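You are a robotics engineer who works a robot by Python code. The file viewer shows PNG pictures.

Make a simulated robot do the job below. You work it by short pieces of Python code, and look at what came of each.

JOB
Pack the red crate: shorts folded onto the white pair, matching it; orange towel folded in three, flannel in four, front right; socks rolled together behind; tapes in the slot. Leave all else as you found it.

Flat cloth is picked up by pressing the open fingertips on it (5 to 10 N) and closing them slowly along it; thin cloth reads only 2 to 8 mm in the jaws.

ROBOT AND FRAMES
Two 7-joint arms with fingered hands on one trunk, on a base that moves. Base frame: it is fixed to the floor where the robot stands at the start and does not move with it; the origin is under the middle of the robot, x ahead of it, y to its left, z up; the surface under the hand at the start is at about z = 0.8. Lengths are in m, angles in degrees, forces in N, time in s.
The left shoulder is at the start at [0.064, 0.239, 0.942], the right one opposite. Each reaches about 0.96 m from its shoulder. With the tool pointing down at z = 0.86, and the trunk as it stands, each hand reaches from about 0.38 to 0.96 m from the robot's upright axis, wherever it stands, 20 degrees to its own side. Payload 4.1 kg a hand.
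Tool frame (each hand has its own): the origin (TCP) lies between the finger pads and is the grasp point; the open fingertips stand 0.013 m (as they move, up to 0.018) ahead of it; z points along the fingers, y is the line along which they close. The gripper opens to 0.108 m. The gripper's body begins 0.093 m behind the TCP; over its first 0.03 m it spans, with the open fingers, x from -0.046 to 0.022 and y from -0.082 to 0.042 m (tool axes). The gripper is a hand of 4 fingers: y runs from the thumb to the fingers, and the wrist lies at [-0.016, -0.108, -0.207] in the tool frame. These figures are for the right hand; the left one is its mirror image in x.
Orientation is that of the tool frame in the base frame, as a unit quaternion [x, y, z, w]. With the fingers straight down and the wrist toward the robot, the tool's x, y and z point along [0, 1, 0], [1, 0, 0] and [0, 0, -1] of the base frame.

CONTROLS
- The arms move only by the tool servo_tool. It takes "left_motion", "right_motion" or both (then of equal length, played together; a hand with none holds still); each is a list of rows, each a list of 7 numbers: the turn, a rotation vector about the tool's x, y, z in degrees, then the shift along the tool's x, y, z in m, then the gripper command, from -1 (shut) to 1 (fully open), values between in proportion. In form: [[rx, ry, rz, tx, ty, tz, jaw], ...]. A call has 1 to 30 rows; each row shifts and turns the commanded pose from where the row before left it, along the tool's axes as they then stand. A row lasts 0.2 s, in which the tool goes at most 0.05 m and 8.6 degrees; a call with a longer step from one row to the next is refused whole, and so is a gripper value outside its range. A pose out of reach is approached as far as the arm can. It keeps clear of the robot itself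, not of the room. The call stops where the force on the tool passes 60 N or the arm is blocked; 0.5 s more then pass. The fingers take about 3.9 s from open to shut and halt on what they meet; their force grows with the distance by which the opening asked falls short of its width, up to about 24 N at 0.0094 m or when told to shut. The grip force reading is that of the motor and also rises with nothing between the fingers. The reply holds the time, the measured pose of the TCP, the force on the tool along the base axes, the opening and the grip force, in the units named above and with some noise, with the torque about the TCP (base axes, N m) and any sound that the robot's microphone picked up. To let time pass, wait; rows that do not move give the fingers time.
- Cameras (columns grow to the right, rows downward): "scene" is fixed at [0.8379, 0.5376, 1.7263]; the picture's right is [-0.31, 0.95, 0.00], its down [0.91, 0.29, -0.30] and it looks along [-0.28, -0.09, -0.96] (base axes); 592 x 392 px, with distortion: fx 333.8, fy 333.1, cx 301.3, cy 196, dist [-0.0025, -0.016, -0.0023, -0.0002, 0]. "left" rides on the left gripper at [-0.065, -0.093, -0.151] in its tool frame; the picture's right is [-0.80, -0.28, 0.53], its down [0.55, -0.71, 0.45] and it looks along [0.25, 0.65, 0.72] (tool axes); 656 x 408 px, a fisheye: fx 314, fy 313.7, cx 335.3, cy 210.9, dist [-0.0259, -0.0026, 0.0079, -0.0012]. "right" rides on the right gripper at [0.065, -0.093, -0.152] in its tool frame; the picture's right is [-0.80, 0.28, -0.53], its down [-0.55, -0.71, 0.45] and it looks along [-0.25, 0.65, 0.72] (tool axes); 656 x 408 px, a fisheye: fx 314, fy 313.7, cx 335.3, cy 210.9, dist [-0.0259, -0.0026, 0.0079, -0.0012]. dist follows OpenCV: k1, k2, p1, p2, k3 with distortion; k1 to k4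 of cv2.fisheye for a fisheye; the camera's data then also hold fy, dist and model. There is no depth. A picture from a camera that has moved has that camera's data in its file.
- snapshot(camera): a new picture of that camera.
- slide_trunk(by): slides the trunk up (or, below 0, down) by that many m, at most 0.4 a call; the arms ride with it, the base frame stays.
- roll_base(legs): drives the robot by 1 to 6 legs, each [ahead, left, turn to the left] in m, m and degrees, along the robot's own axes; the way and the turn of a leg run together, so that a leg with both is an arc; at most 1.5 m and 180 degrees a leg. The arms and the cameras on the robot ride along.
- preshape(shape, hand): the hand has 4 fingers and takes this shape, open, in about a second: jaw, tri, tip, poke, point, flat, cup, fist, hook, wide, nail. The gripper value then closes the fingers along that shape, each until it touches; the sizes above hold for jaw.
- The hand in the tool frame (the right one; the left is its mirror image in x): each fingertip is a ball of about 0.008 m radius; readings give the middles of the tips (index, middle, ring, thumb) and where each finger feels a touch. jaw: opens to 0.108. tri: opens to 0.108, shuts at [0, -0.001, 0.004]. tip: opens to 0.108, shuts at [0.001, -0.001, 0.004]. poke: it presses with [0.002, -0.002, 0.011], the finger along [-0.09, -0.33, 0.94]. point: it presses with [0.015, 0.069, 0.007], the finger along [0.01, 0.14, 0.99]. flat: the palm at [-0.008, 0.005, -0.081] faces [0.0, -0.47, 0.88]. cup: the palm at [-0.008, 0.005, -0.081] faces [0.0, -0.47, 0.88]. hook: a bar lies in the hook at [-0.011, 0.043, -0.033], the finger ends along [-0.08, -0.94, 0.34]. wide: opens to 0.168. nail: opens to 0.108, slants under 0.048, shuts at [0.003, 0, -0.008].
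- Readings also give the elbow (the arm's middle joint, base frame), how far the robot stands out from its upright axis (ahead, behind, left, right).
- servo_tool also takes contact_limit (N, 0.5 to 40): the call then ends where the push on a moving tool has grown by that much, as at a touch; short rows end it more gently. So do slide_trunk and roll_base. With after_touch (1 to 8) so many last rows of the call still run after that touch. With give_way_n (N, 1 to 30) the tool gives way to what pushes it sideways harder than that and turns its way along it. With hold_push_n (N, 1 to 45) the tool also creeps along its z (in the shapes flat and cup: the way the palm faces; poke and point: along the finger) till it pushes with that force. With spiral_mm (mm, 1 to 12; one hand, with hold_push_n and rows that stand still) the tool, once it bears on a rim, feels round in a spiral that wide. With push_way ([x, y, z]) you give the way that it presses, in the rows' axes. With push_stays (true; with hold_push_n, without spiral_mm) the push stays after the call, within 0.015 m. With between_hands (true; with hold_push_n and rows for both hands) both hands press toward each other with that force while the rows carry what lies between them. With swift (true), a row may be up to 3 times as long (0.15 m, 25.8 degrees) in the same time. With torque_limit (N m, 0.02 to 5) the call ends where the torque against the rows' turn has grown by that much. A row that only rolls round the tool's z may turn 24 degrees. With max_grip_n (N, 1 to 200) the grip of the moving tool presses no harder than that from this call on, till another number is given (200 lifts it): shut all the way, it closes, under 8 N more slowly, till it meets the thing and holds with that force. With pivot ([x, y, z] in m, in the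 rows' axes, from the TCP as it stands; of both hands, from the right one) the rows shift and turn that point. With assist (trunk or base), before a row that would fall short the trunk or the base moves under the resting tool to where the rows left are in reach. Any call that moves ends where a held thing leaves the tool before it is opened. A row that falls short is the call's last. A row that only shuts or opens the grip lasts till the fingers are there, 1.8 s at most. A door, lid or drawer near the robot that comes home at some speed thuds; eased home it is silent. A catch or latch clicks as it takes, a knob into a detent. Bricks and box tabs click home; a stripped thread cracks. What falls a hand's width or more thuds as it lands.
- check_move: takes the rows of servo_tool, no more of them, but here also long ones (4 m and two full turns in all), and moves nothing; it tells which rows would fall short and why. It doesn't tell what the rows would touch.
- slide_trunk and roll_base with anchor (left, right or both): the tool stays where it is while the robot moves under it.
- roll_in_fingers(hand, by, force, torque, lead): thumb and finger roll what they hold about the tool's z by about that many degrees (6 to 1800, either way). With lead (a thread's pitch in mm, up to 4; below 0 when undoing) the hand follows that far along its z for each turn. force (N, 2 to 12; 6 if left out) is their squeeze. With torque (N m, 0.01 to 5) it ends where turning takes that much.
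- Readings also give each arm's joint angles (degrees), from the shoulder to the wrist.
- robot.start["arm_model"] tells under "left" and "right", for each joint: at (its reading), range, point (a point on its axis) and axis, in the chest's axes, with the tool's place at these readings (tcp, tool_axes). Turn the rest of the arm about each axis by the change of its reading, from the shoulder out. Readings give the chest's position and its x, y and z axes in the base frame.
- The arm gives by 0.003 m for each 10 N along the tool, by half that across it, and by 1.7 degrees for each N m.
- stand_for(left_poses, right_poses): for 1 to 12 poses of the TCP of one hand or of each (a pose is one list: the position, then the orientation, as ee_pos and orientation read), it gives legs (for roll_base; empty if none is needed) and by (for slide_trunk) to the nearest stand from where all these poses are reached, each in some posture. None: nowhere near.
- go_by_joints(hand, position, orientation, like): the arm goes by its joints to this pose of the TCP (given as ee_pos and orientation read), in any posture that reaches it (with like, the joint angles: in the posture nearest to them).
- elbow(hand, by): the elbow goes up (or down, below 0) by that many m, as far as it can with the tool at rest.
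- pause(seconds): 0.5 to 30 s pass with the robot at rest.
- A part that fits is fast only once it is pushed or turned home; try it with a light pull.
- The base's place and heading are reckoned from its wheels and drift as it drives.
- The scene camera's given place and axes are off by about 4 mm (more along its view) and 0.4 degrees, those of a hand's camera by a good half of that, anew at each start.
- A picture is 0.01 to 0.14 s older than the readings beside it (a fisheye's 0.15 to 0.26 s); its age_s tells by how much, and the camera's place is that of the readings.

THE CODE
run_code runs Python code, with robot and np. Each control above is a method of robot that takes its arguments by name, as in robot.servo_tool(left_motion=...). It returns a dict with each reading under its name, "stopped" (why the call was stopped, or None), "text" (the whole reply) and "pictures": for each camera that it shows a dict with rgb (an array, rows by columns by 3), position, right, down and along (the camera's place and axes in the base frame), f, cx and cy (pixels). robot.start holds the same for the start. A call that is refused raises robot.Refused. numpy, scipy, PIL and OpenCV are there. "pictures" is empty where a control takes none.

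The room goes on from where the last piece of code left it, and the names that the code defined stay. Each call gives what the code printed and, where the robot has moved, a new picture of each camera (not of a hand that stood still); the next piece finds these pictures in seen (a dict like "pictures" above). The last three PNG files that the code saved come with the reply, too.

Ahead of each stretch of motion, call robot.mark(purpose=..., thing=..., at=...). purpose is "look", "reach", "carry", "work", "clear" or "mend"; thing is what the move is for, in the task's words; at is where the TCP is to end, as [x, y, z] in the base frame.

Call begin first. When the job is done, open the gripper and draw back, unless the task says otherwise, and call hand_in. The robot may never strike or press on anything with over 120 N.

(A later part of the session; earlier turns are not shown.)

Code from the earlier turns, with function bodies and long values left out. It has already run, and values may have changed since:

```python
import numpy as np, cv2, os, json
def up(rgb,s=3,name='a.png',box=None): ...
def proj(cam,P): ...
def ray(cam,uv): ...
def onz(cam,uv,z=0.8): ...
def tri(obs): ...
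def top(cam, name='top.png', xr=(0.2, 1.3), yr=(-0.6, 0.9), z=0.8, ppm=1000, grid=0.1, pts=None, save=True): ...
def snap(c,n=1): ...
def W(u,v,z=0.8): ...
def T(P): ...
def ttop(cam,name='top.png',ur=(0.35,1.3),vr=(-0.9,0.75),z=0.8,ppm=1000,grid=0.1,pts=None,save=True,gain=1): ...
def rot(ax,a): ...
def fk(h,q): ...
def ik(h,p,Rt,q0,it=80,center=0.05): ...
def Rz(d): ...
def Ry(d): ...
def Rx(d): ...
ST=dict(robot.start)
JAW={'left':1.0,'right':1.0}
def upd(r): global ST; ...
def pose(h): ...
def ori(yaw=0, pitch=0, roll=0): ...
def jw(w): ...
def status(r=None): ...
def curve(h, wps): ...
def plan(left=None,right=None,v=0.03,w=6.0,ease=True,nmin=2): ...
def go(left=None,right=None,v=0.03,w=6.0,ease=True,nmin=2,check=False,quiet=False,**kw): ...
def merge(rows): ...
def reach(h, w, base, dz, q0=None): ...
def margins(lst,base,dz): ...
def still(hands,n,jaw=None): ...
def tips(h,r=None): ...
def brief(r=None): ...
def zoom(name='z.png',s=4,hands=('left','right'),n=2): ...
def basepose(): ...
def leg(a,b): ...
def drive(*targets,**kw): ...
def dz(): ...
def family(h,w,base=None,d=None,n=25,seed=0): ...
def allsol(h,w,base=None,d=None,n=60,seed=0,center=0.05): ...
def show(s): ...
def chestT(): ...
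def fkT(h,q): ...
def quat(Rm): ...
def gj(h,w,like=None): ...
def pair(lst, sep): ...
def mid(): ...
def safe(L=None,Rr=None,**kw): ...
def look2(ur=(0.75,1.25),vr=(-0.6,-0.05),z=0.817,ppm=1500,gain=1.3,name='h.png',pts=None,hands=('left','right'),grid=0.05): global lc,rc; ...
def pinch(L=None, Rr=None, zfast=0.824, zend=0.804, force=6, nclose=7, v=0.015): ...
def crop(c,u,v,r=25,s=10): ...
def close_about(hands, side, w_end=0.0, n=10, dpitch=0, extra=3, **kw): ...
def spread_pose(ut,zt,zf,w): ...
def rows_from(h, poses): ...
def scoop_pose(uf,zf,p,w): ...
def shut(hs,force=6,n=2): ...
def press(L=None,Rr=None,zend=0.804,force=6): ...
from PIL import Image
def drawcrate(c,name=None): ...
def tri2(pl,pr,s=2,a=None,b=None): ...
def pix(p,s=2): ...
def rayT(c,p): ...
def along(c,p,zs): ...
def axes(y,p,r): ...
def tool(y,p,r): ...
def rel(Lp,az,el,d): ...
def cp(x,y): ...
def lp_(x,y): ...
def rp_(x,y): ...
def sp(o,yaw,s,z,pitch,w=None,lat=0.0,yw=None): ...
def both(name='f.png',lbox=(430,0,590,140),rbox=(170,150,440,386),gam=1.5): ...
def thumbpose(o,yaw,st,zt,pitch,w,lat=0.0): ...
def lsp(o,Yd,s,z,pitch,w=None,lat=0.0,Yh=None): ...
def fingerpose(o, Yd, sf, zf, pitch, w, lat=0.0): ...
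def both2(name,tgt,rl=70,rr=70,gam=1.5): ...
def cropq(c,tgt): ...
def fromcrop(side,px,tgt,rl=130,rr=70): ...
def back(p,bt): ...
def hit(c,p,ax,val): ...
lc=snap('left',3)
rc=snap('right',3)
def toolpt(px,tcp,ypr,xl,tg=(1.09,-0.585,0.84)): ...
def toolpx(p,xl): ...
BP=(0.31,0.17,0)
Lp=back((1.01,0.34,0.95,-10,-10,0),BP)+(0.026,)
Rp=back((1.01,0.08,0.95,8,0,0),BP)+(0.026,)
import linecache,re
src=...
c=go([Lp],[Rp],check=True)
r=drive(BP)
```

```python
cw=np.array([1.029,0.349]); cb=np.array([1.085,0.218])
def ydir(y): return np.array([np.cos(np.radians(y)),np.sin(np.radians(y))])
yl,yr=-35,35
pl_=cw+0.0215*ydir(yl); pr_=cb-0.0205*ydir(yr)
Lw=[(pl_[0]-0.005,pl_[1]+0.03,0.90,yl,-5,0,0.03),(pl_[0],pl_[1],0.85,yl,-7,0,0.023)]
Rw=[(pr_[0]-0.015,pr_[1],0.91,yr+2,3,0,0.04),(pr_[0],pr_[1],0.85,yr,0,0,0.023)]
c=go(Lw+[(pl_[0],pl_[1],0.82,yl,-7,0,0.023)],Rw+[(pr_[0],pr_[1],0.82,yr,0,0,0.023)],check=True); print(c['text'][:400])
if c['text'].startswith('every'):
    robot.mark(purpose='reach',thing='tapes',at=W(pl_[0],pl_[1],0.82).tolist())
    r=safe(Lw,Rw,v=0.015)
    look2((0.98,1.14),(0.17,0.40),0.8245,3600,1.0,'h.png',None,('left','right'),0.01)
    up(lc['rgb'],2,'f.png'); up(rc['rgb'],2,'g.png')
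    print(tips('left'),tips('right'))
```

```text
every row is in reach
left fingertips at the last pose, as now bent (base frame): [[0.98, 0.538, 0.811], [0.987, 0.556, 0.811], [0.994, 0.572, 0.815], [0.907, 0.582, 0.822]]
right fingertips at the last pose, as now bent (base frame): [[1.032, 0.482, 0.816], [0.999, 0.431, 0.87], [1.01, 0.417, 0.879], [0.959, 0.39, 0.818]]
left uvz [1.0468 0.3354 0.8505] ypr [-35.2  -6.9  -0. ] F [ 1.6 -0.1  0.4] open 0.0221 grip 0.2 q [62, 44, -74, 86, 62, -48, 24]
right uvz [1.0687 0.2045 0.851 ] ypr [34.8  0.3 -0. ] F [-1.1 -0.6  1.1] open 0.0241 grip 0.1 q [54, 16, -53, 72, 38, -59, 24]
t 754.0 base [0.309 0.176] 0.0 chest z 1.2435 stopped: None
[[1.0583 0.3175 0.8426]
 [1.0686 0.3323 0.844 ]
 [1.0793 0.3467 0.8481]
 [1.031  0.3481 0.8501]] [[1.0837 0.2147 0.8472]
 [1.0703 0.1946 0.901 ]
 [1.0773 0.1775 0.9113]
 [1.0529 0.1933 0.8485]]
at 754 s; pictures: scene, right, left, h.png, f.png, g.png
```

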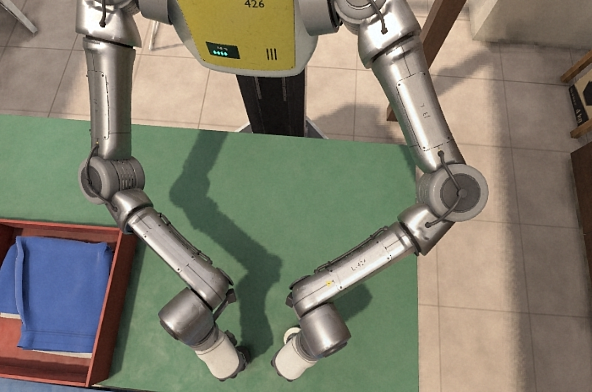

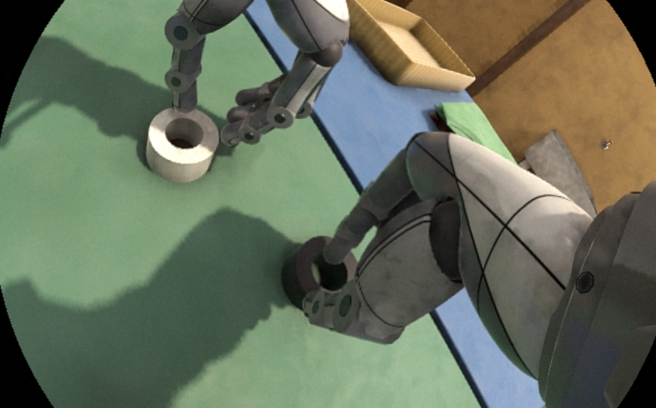

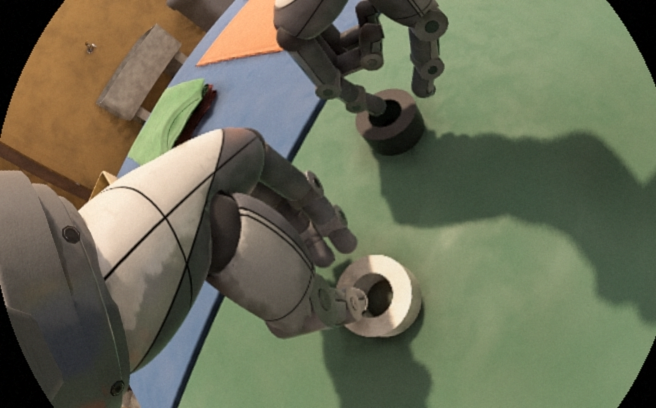

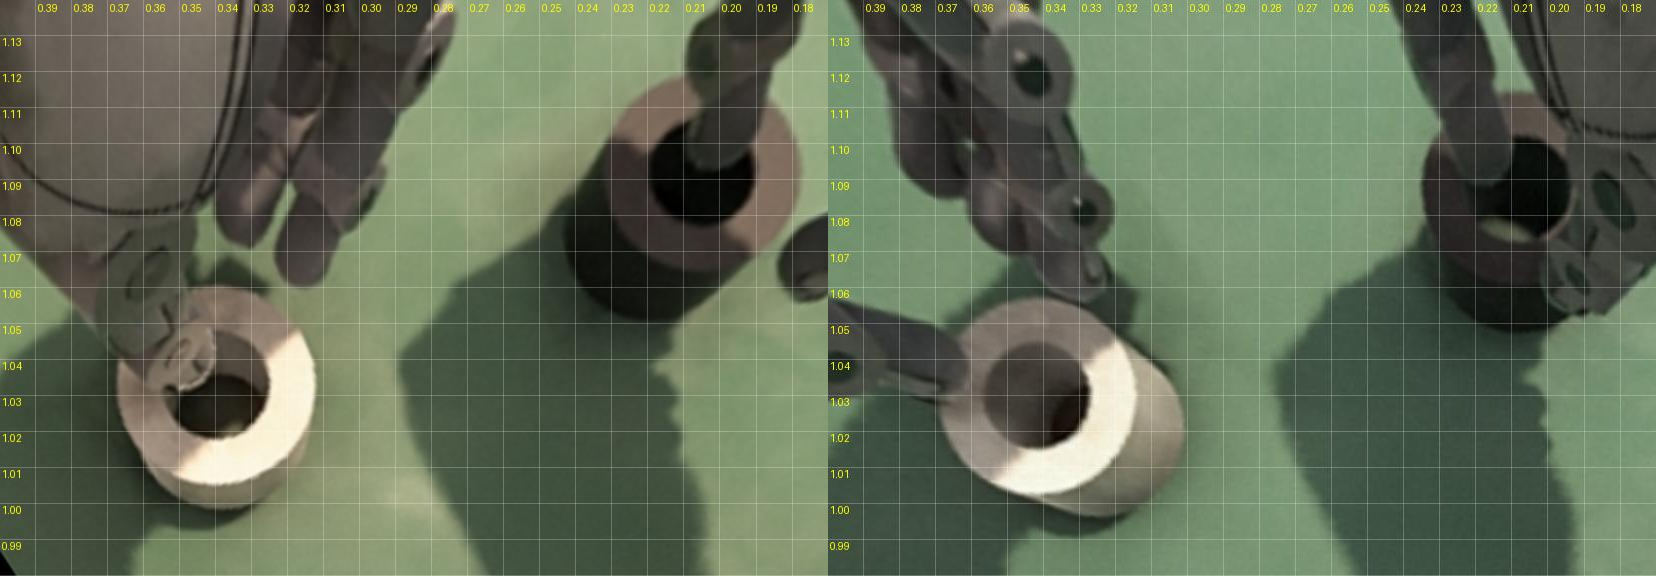

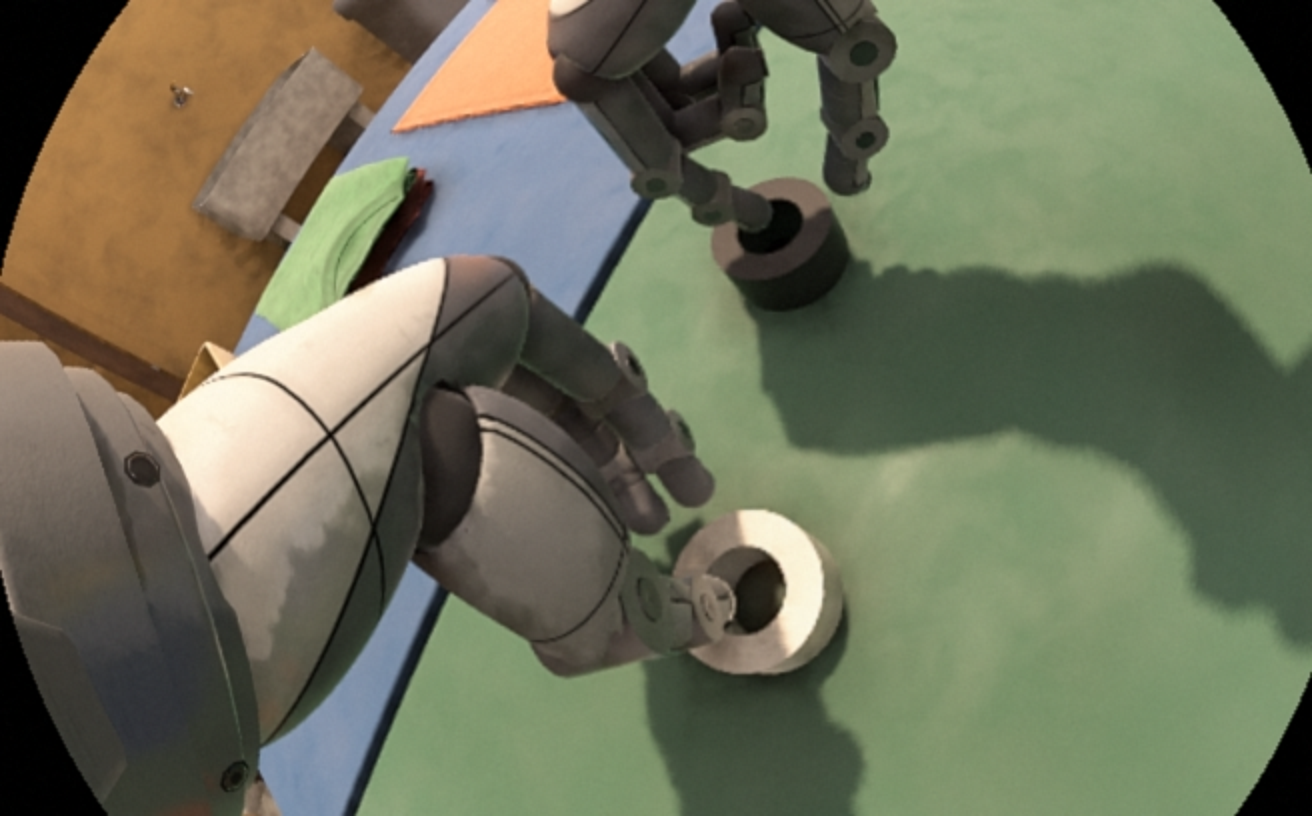

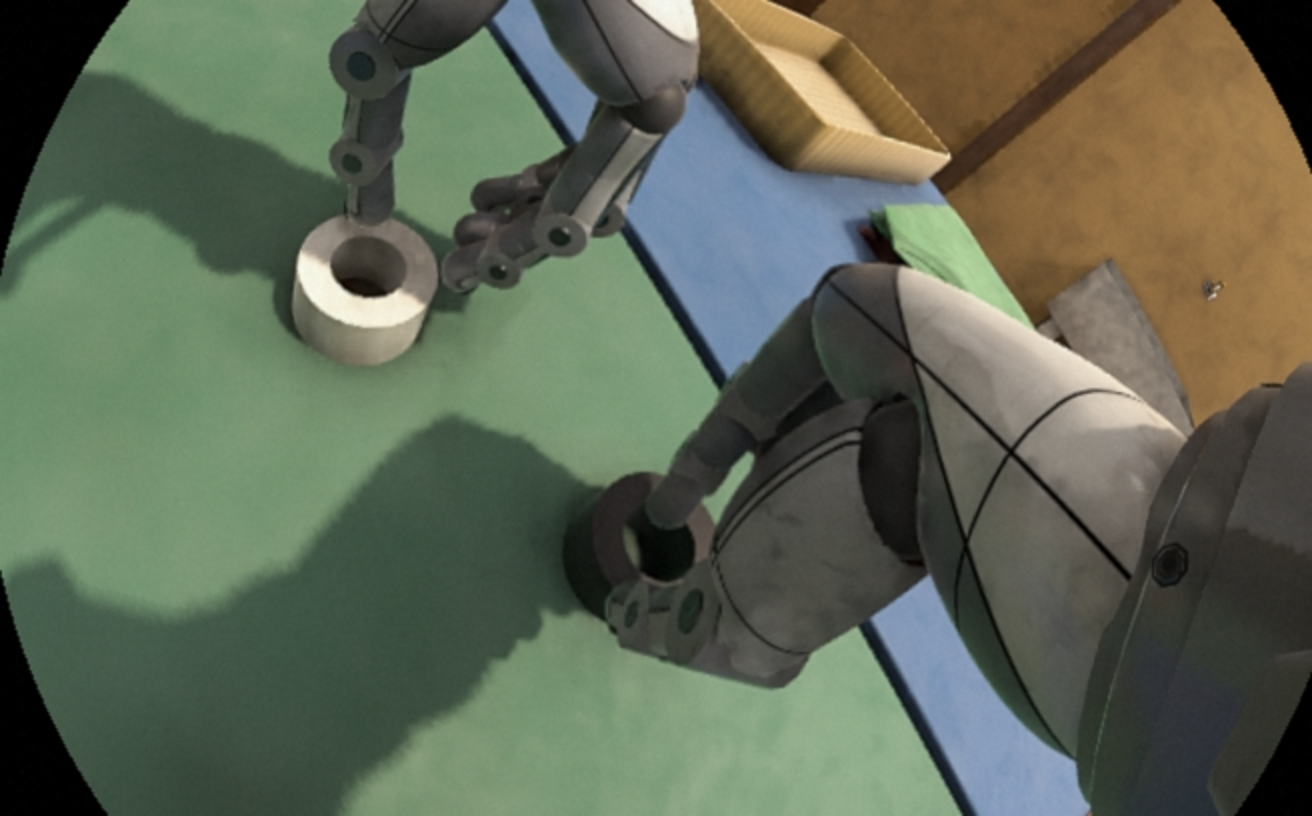

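```python
def intool(h,p):
    pp,Rm=pose(h); return (Rm.T@(W(*p)-pp)).round(4)
for nm,h,a,b in (('L th IP','left',(712,602),(352,163)),('L th MCP','left',(650,597),(360,65)),('L ix DIP','left',(682,428),(497,270)),('L ix PIP','left',(632,362),(560,236)),('L ix tip','left',(692,485),(460,272)),
                 ('R th IP','right',(863,138),(630,610)),('R th MCP','right',(862,52),(690,610)),('R ix PIP','right',(655,182),(740,372)),('R ix tip','right',(755,213),(667,510)),('R th tip','right',(846,175),(622,603))):
    p,e=tri2(a,b,2); print(nm,p,e,intool(h,p))
print(ST['left_fingertips'],ST['right_fingertips'])
def circ(c,pts,z):
    P=np.array([hit(c,((x+.5)/2-.5,(y+.5)/2-.5),2,z)[:2] for x,y in pts])
    A=np.c_[2*P,np.ones(len(P))]; s_=np.linalg.lstsq(A,(P**2).sum(1),rcond=None)[0]
    return s_[:2].round(4), round(float(np.sqrt(s_[2]+s_[:2]@s_[:2])),4)
for z in (0.8245,0.828):
    print(z,'white',circ(lc,[(745,510),(826,590),(760,674),(676,562),(805,535),(808,650)],z),circ(rc,[(297,265),(437,275),(365,328),(330,219),(415,232),(315,308)],z))
    print(z,'black',circ(lc,[(785,178),(832,215),(770,279),(712,245),(818,255),(740,192)],z),circ(rc,[(640,472),(593,530),(610,582),(610,488),(712,520)],z))
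up(lc['rgb'],6,'f.png',(260,0,460,165)); up(rc['rgb'],6,'g.png',(130,10,360,195))
```

```text
L th IP [1.0143 0.3422 0.8766] 0.0014 [-0.0132 -0.0334 -0.0222]
L th MCP [1.0085 0.343  0.9118] 0.0018 [-0.0159 -0.0428 -0.0565]
L ix DIP [1.0552 0.3038 0.8628] 0.0026 [-0.021   0.0234 -0.0152]
L ix PIP [1.0629 0.2956 0.8872] 0.0026 [-0.0233  0.0314 -0.0408]
L ix tip [1.0532 0.3169 0.8464] 0.0032 [-0.0114  0.0163  0.0022]
R th IP [1.035  0.1965 0.8732] 0.0036 [ 0.0126 -0.0322 -0.0223]
R th MCP [1.0256 0.1929 0.907 ] 0.0034 [ 0.015  -0.0418 -0.0562]
R ix PIP [1.0889 0.2376 0.8931] 0.0008 [ 0.0156  0.0356 -0.0419]
R ix tip [1.081  0.2158 0.8476] 0.0032 [0.0022 0.0165 0.0035]
R th tip [1.0464 0.198  0.8541] 0.005 [ 0.0074 -0.022  -0.0032]
[[-0.008, 0.0206, 0.0055], [0.01, 0.0203, 0.0041], [0.028, 0.0202, -0.0001], [0.0013, -0.02, 0.0028]] [[-0.0002, 0.0181, 0.0039], [-0.0091, -0.0041, -0.05], [-0.0271, -0.0081, -0.0603], [-0.0002, -0.0194, 0.0024]]
0.8245 white (array([1.0322, 0.3409]), 0.0283) (array([1.0298, 0.3416]), 0.0274)
0.8245 black (array([1.0914, 0.2053]), 0.0278) (array([1.088 , 0.2082]), 0.0266)
0.828 white (array([1.0306, 0.3407]), 0.0278) (array([1.0283, 0.3389]), 0.0269)
0.828 black (array([1.0887, 0.2076]), 0.0273) (array([1.0853, 0.2081]), 0.0261)
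at 754 s; pictures: f.png, g.png
```

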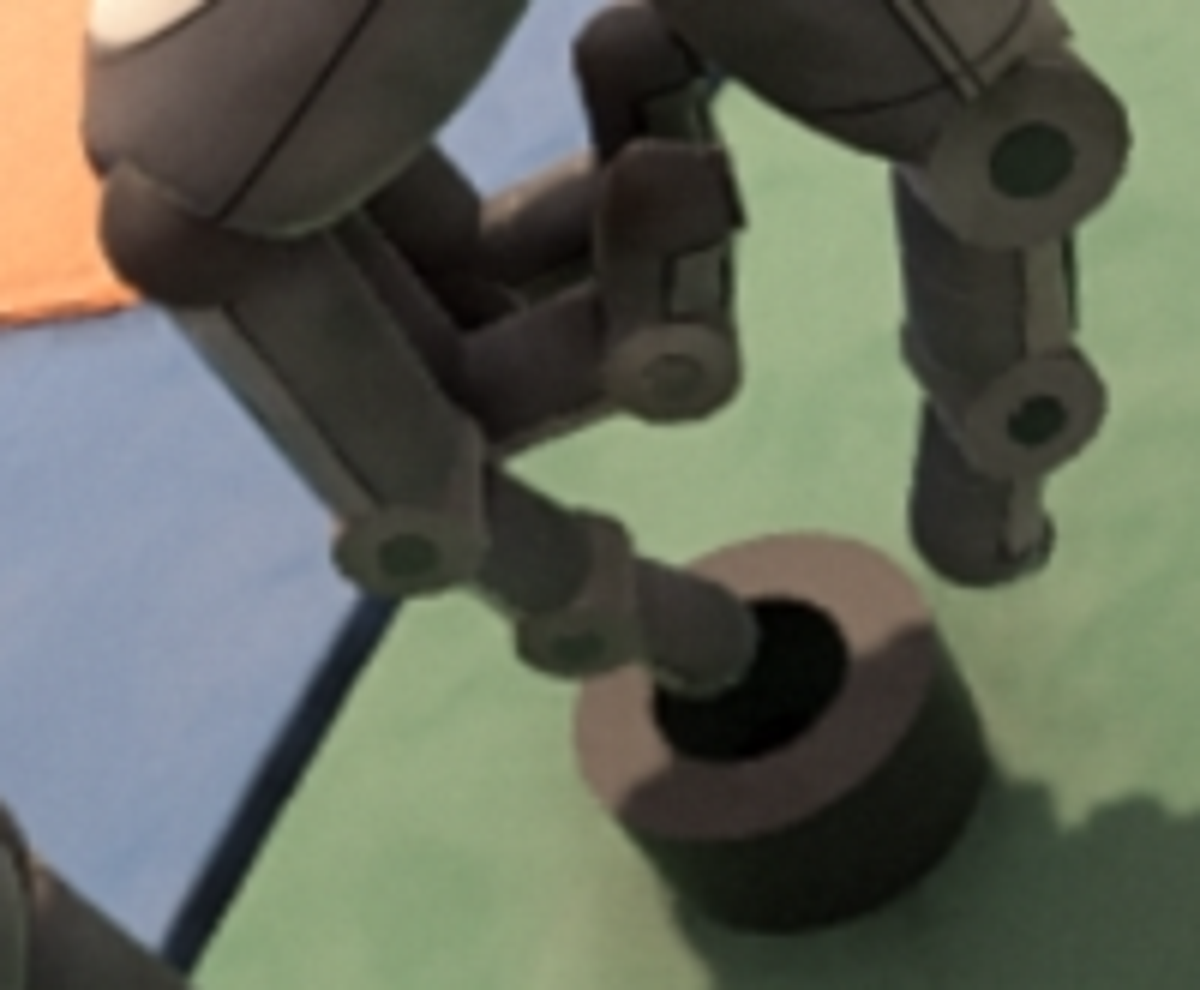

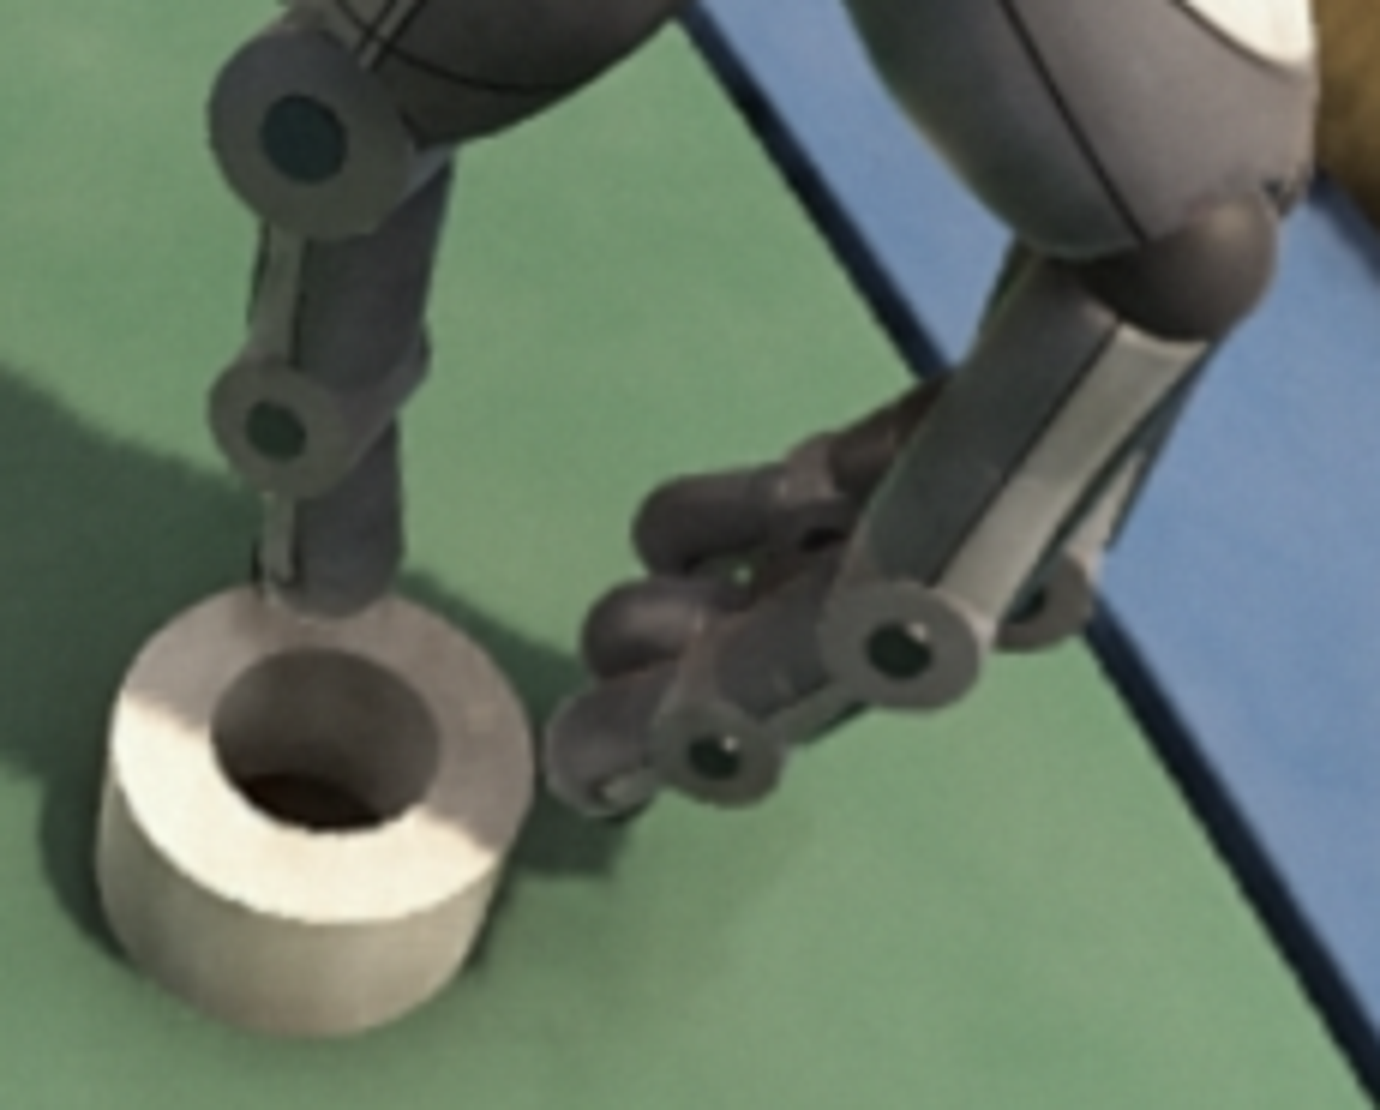

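```python
pl_=np.array([1.0468+0.001,0.3354-0.008]); pr_=np.array([1.0687+0.0045,0.2045-0.008])
robot.mark(purpose='reach',thing='tapes',at=W(pl_[0],pl_[1],0.8205).tolist())
r=safe([(pl_[0],pl_[1],0.843,yl,-7,0),(pl_[0],pl_[1],0.8205,yl,-7,0)],[(pr_[0],pr_[1],0.843,yr,0,0),(pr_[0],pr_[1],0.8205,yr,0,0)],v=0.005,contact_limit=6)
lc=snap('left',2); rc=snap('right',2)
a=Image.fromarray(lc['rgb']).crop((280,20,480,360)).resize((600,1020),Image.BICUBIC); b=Image.fromarray(rc['rgb']).crop((130,20,400,360)).resize((810,1020),Image.BICUBIC)
Image.fromarray(np.hstack([np.array(a),np.array(b)])).save('f.png')
print(tips('left'),tips('right'))
```

```text
left uvz [1.0473 0.327  0.8203] ypr [-34.9  -7.2   0.2] F [ 2.1 -0.2  1. ] open 0.0221 grip 0.2 q [60, 41, -75, 82, 60, -46, 25]
right uvz [1.0728 0.1965 0.82  ] ypr [35.2 -0.   0.1] F [-1.2  0.9  1.4] open 0.0241 grip 0.0 q [53, 15, -53, 68, 38, -55, 21]
t 756.3 base [0.309 0.176] 0.0 chest z 1.2435 stopped: None
[[1.0589 0.3092 0.8122]
 [1.0691 0.324  0.8137]
 [1.0798 0.3385 0.8179]
 [1.0315 0.3396 0.82  ]] [[1.0877 0.2068 0.8161]
 [1.0748 0.1867 0.87  ]
 [1.0819 0.1696 0.8803]
 [1.0571 0.1852 0.8176]]
at 756 s; pictures: scene, right, left, f.png
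```

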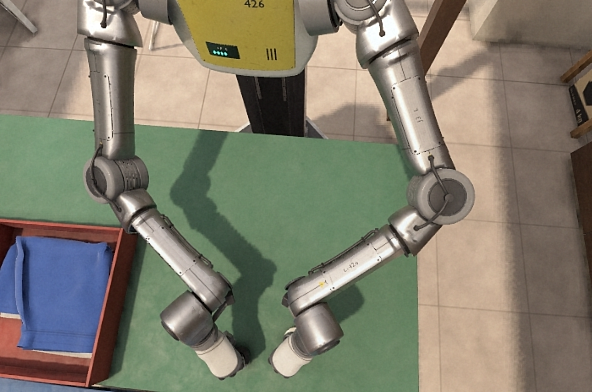

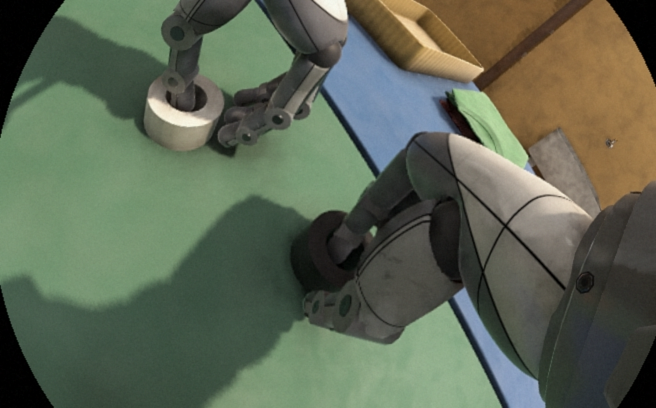

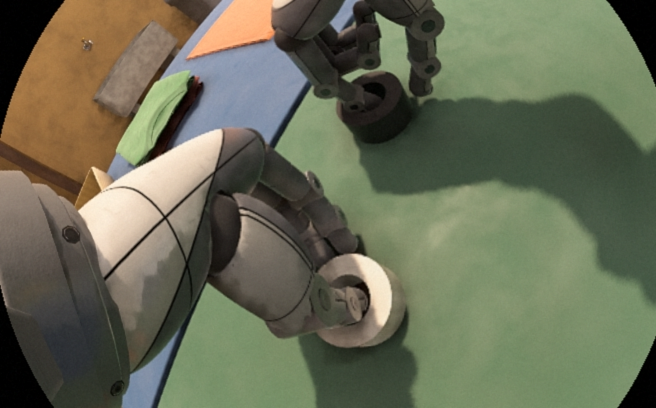

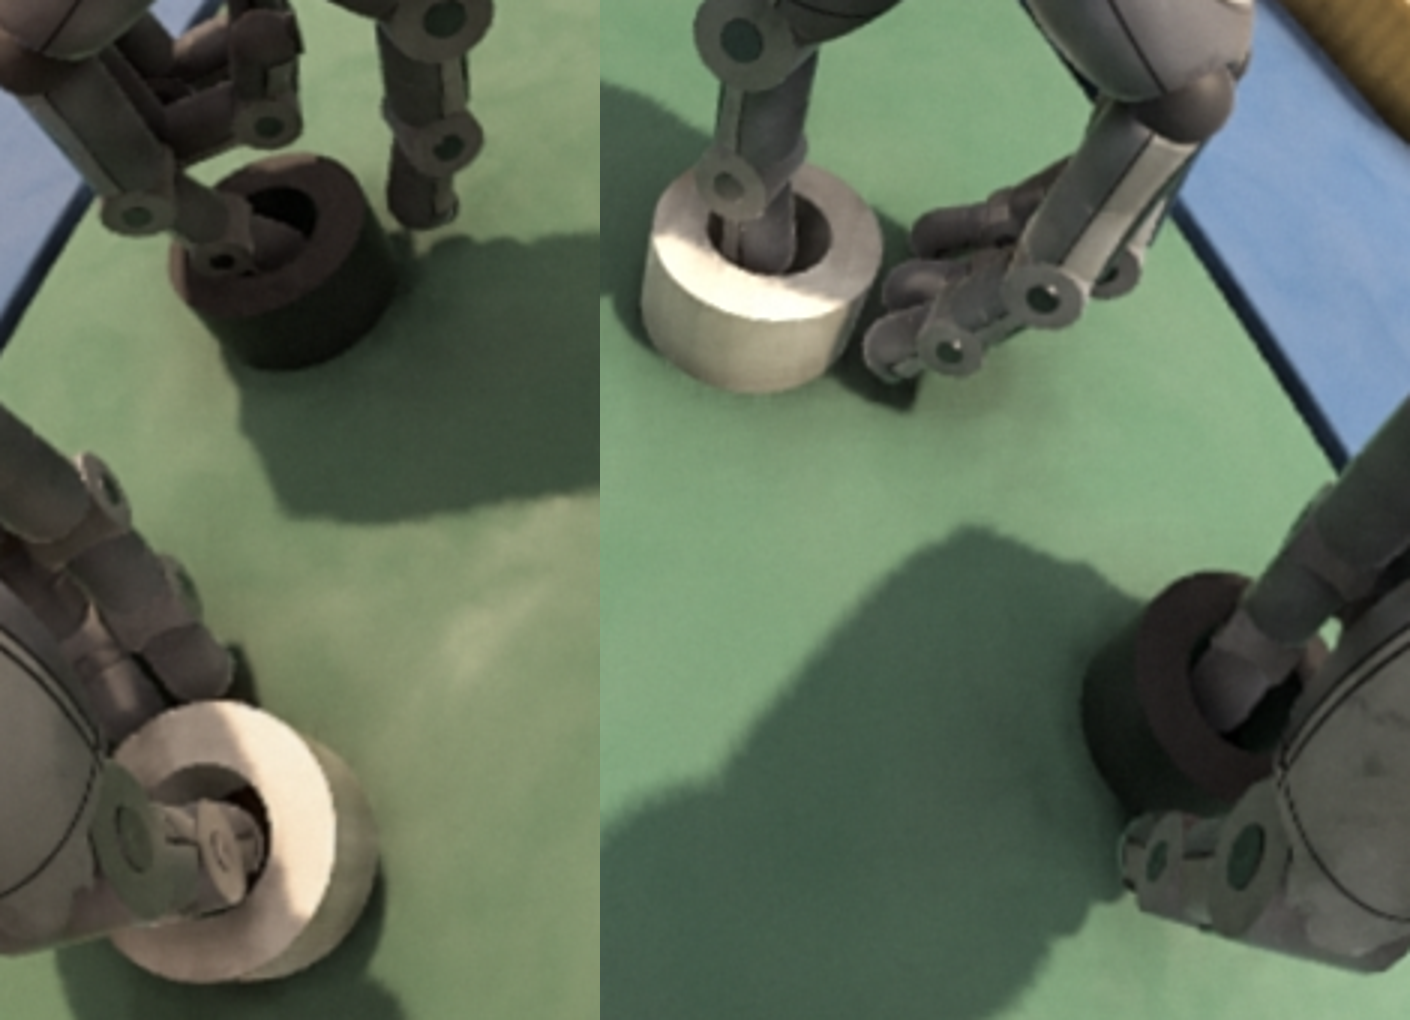

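```python
JAW['left']=JAW['right']=-1
r=upd(robot.servo_tool(left_motion=[[0,0,0,0,0,0,-1]]*2,right_motion=[[0,0,0,0,0,0,-1]]*2,max_grip_n=10)); status()
print([l for l in r['text'].split('\n') if 'touch' in l or 'feel' in l]); print(tips('left'),tips('right'))
robot.mark(purpose='carry',thing='tapes to the slot',at=W(1.08,-0.72,0.832).tolist())
r=safe([(pl_[0],pl_[1]+0.003,0.86,yl,-7,0)],[(pr_[0],pr_[1]-0.003,0.86,yr,0,0)],v=0.015)
lc=snap('left',2); rc=snap('right',2)
a=Image.fromarray(lc['rgb']).crop((280,20,480,360)).resize((600,1020),Image.BICUBIC); b=Image.fromarray(rc['rgb']).crop((130,20,400,360)).resize((810,1020),Image.BICUBIC)
Image.fromarray(np.hstack([np.array(a),np.array(b)])).save('f.png')
```

```text
left uvz [1.0477 0.3276 0.8203] ypr [-34.9  -7.1   0.1] F [ 1.1 -0.1  1.1] open 0.0037 grip 9.9 q [60, 41, -75, 82, 60, -46, 24]
right uvz [1.0731 0.1972 0.8196] ypr [35.1 -0.   0.1] F [-1.   1.1  2.1] open 0.0085 grip 10.0 q [53, 15, -53, 67, 38, -54, 21]
t 758.2 base [0.309 0.176] 0.0 chest z 1.2435 stopped: None
['left_touch: [[-0.0091, 0.0043, 0.0041], [0.0105, 0.0053, 0.0048], -, [-0.0011, -0.005, 0.003]]', 'right_touch: [[0.0015, 0.0055, 0.0038], -, -, [-0.0006, -0.0045, 0.0021]]']
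[[1.05   0.3153 0.8137]
 [1.0608 0.3291 0.8154]
 [1.0674 0.3474 0.8202]
 [1.0379 0.3335 0.8182]] [[1.0806 0.204  0.8151]
 [1.0755 0.1877 0.8777]
 [1.0828 0.1712 0.8859]
 [1.0638 0.1917 0.8164]]
left uvz [1.0474 0.3301 0.8592] ypr [-34.9  -7.1   0.1] F [ 1.9  0.5 -0.4] open 0.0051 grip 9.7 q [63, 44, -74, 86, 62, -49, 26]
right uvz [1.073  0.1935 0.8605] ypr [35.1 -0.1  0.1] F [-0.4 -0.6 -0.5] open 0.0085 grip 9.8 q [55, 17, -52, 72, 39, -60, 22]
t 759.7 base [0.309 0.176] 0.0 chest z 1.2439 stopped: None
at 760 s; pictures: scene, right, left, f.png
```

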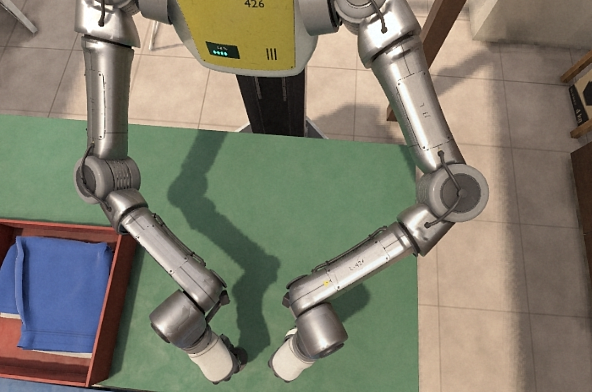

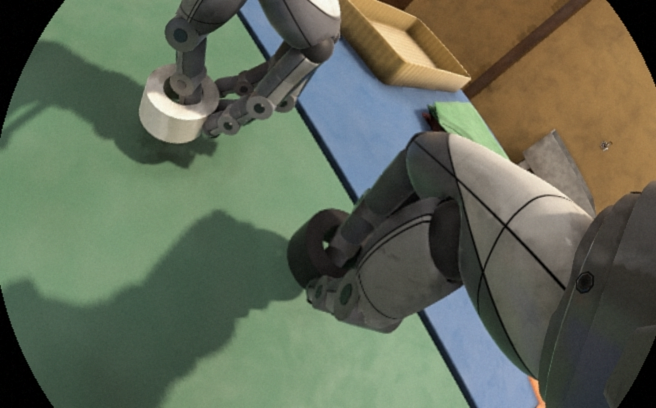

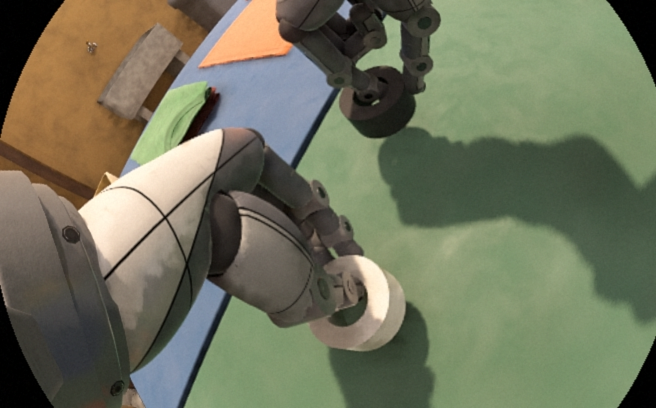

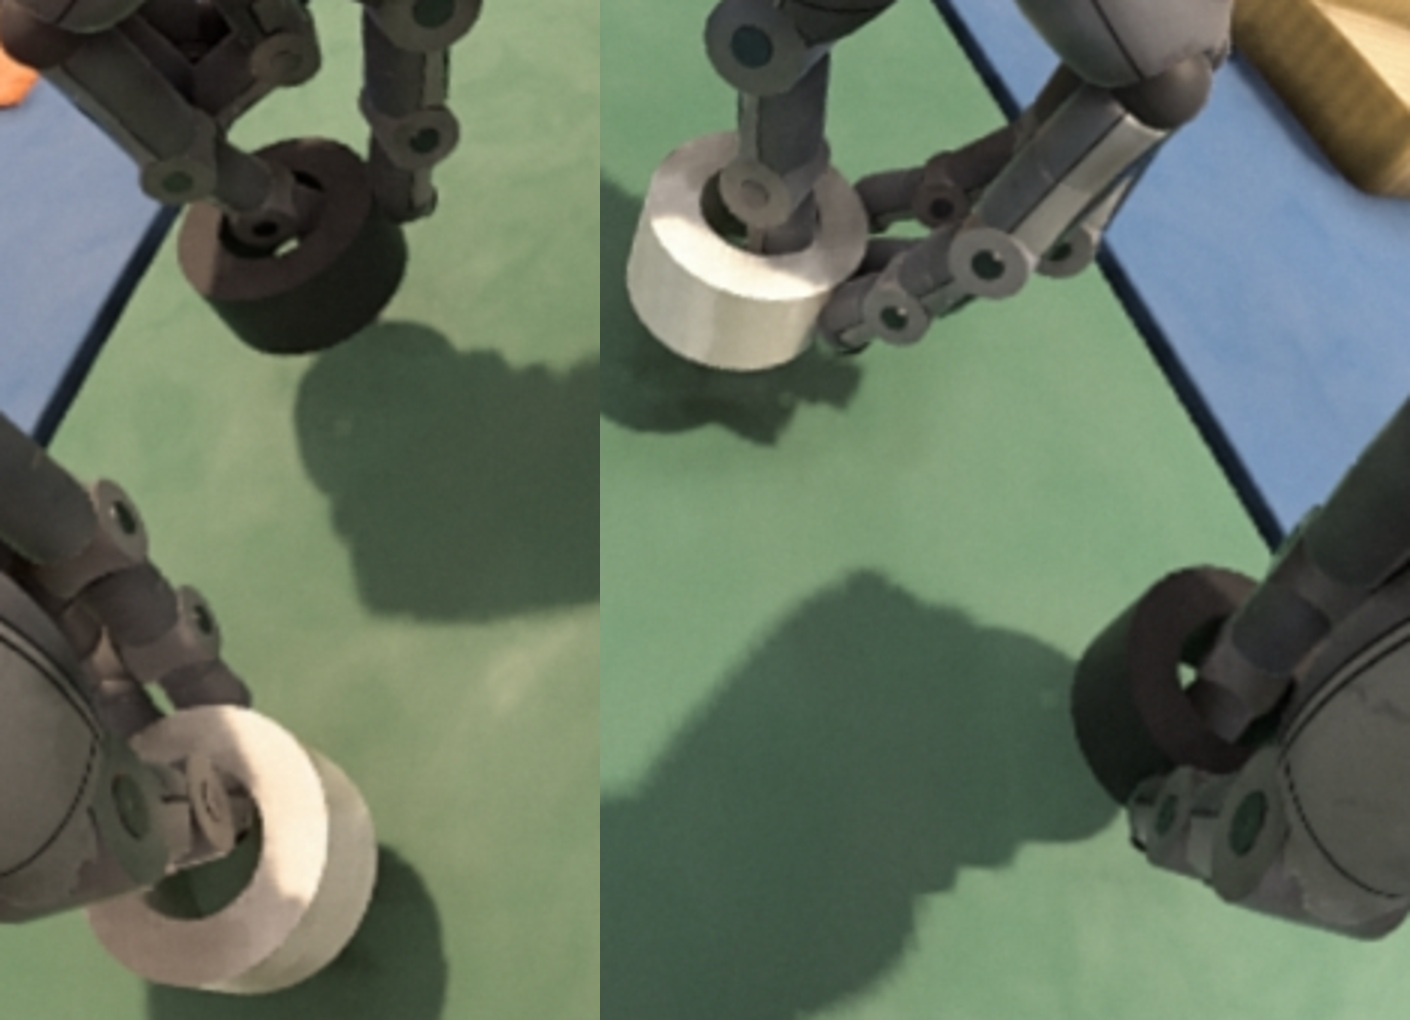

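```python
from scipy.optimize import least_squares
def fitring(obs,c0,Rr=0.0272):
    rays=[rayT(c,p) for c,p in obs]
    def res(x):
        n=np.array([x[3],x[4],1.0]); n/=np.linalg.norm(n); out=[]
        for o,d in rays:
            t=((x[:3]-o)@n)/(d@n); out.append(np.linalg.norm(o+t*d-x[:3])-Rr)
        return np.array(out)
    s_=least_squares(res,np.r_[c0,0,0]); return s_.x[:3].round(4),np.degrees(s_.x[3:]).round(1),round(float(np.abs(s_.fun).max()),4)
Lq=lambda x,y:(lc,(280+(x+.5)/3-.5,20+(y+.5)/3-.5)); Rq=lambda x,y:(rc,(130+(x-600+.5)/3-.5,20+(y+.5)/3-.5))
wh=fitring([Lq(*p) for p in ((215,705),(325,810),(300,915),(200,982),(90,915),(290,740))]+[Rq(*p) for p in ((643,205),(750,300),(865,225),(690,140),(830,280),(670,270))],(1.03,0.34,0.866))
bl=fitring([Lq(*p) for p in ((178,245),(240,302),(330,262),(310,138),(200,200))]+[Rq(*p) for p in ((1210,567),(1130,660),(1160,740),(1160,590),(1265,585))],(1.09,0.205,0.866))
print(wh,intool('left',wh[0]),bl,intool('right',bl[0]))
for b in ((0.35,-0.45,-19),(0.35,-0.45,-22),(0.35,-0.45,-25),(0.34,-0.46,-22)):
    print(b,margins([('left',(1.08,-0.725,0.832,-10,-7,0)),('right',(1.127,-0.72,0.832,5,0,0)),('right',(1.127,-0.72,0.92,5,0,0)),('left',(1.08,-0.725,0.92,-10,-7,0))],b,0.3))
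```

```text
(array([1.0296, 0.3424, 0.8673]), array([ 3. , -2.8]), 0.0027) [-0.0001 -0.0225 -0.0054] (array([1.0871, 0.2044, 0.8669]), array([ 2.5, -0.2]), 0.0012) [ 0.0009  0.0178 -0.0064]
(0.35, -0.45, -19) [34, 37, 43, 41]
(0.35, -0.45, -22) [39, 31, 38, 43]
(0.35, -0.45, -25) [44, 23, 32, 43]
(0.34, -0.46, -22) [40, 27, 35, 44]
at 760 s; pictures: none, as the robot has not moved
```

```python
BS=(0.38,-0.41,-21)
m=margins([('left',(1.08,-0.725,0.832,-10,-3,0)),('right',(1.13,-0.72,0.832,5,2,0)),('right',(1.10,-0.72,0.95,5,2,0)),('left',(1.08,-0.725,0.93,-10,-3,0)),('right',(1.0,-0.92,0.98,25,5,0))],BS,0.3); print(m)
assert min(m)>20
Rp=back((1.10,-0.71,0.95,5,2,0),BS); print(np.round(Rp,3))
r=safe([(1.03,0.37,0.96,-30,-3,0)],[Rp],v=0.025)
r=drive(BS)
look2((0.98,1.22),(-0.82,-0.62),0.884,3500,1.2,'h.png',None,('left','right'),0.01)
up(lc['rgb'],2,'f.png'); up(rc['rgb'],2,'g.png')
```

```text
[33, 42, 54, 40, 58]
[ 1.089  0.154  0.95  26.     2.     0.   ]
left uvz [1.0304 0.371  0.9605] ypr [-30.2  -3.    0.2] F [ 2.  -0.5 -0.5] open 0.0051 grip 10.2 q [64, 56, -68, 101, 62, -54, 33]
right uvz [1.0892 0.1546 0.9502] ypr [26.1  1.9  0. ] F [-0.8  0.5  0.2] open 0.0082 grip 9.4 q [58, 22, -47, 81, 38, -69, 32]
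t 761.6 base [0.309 0.176] 0.0 chest z 1.2442 stopped: None
left uvz [ 1.1285 -0.482   0.9604] ypr [-51.1  -3.    0.2] F [ 0.8 -1.2 -1. ] open 0.0041 grip 9.6 q [64, 56, -68, 101, 62, -54, 33]
right uvz [ 1.1068 -0.7048  0.9502] ypr [ 5.2  1.9 -0.1] F [-0.7 -0.7  1.2] open 0.0085 grip 10.3 q [58, 22, -47, 81, 38, -69, 32]
t 765.6 base [ 0.389 -0.411] -20.6 chest z 1.2442 stopped: None
at 766 s; pictures: scene, right, left, h.png, f.png, g.png
```

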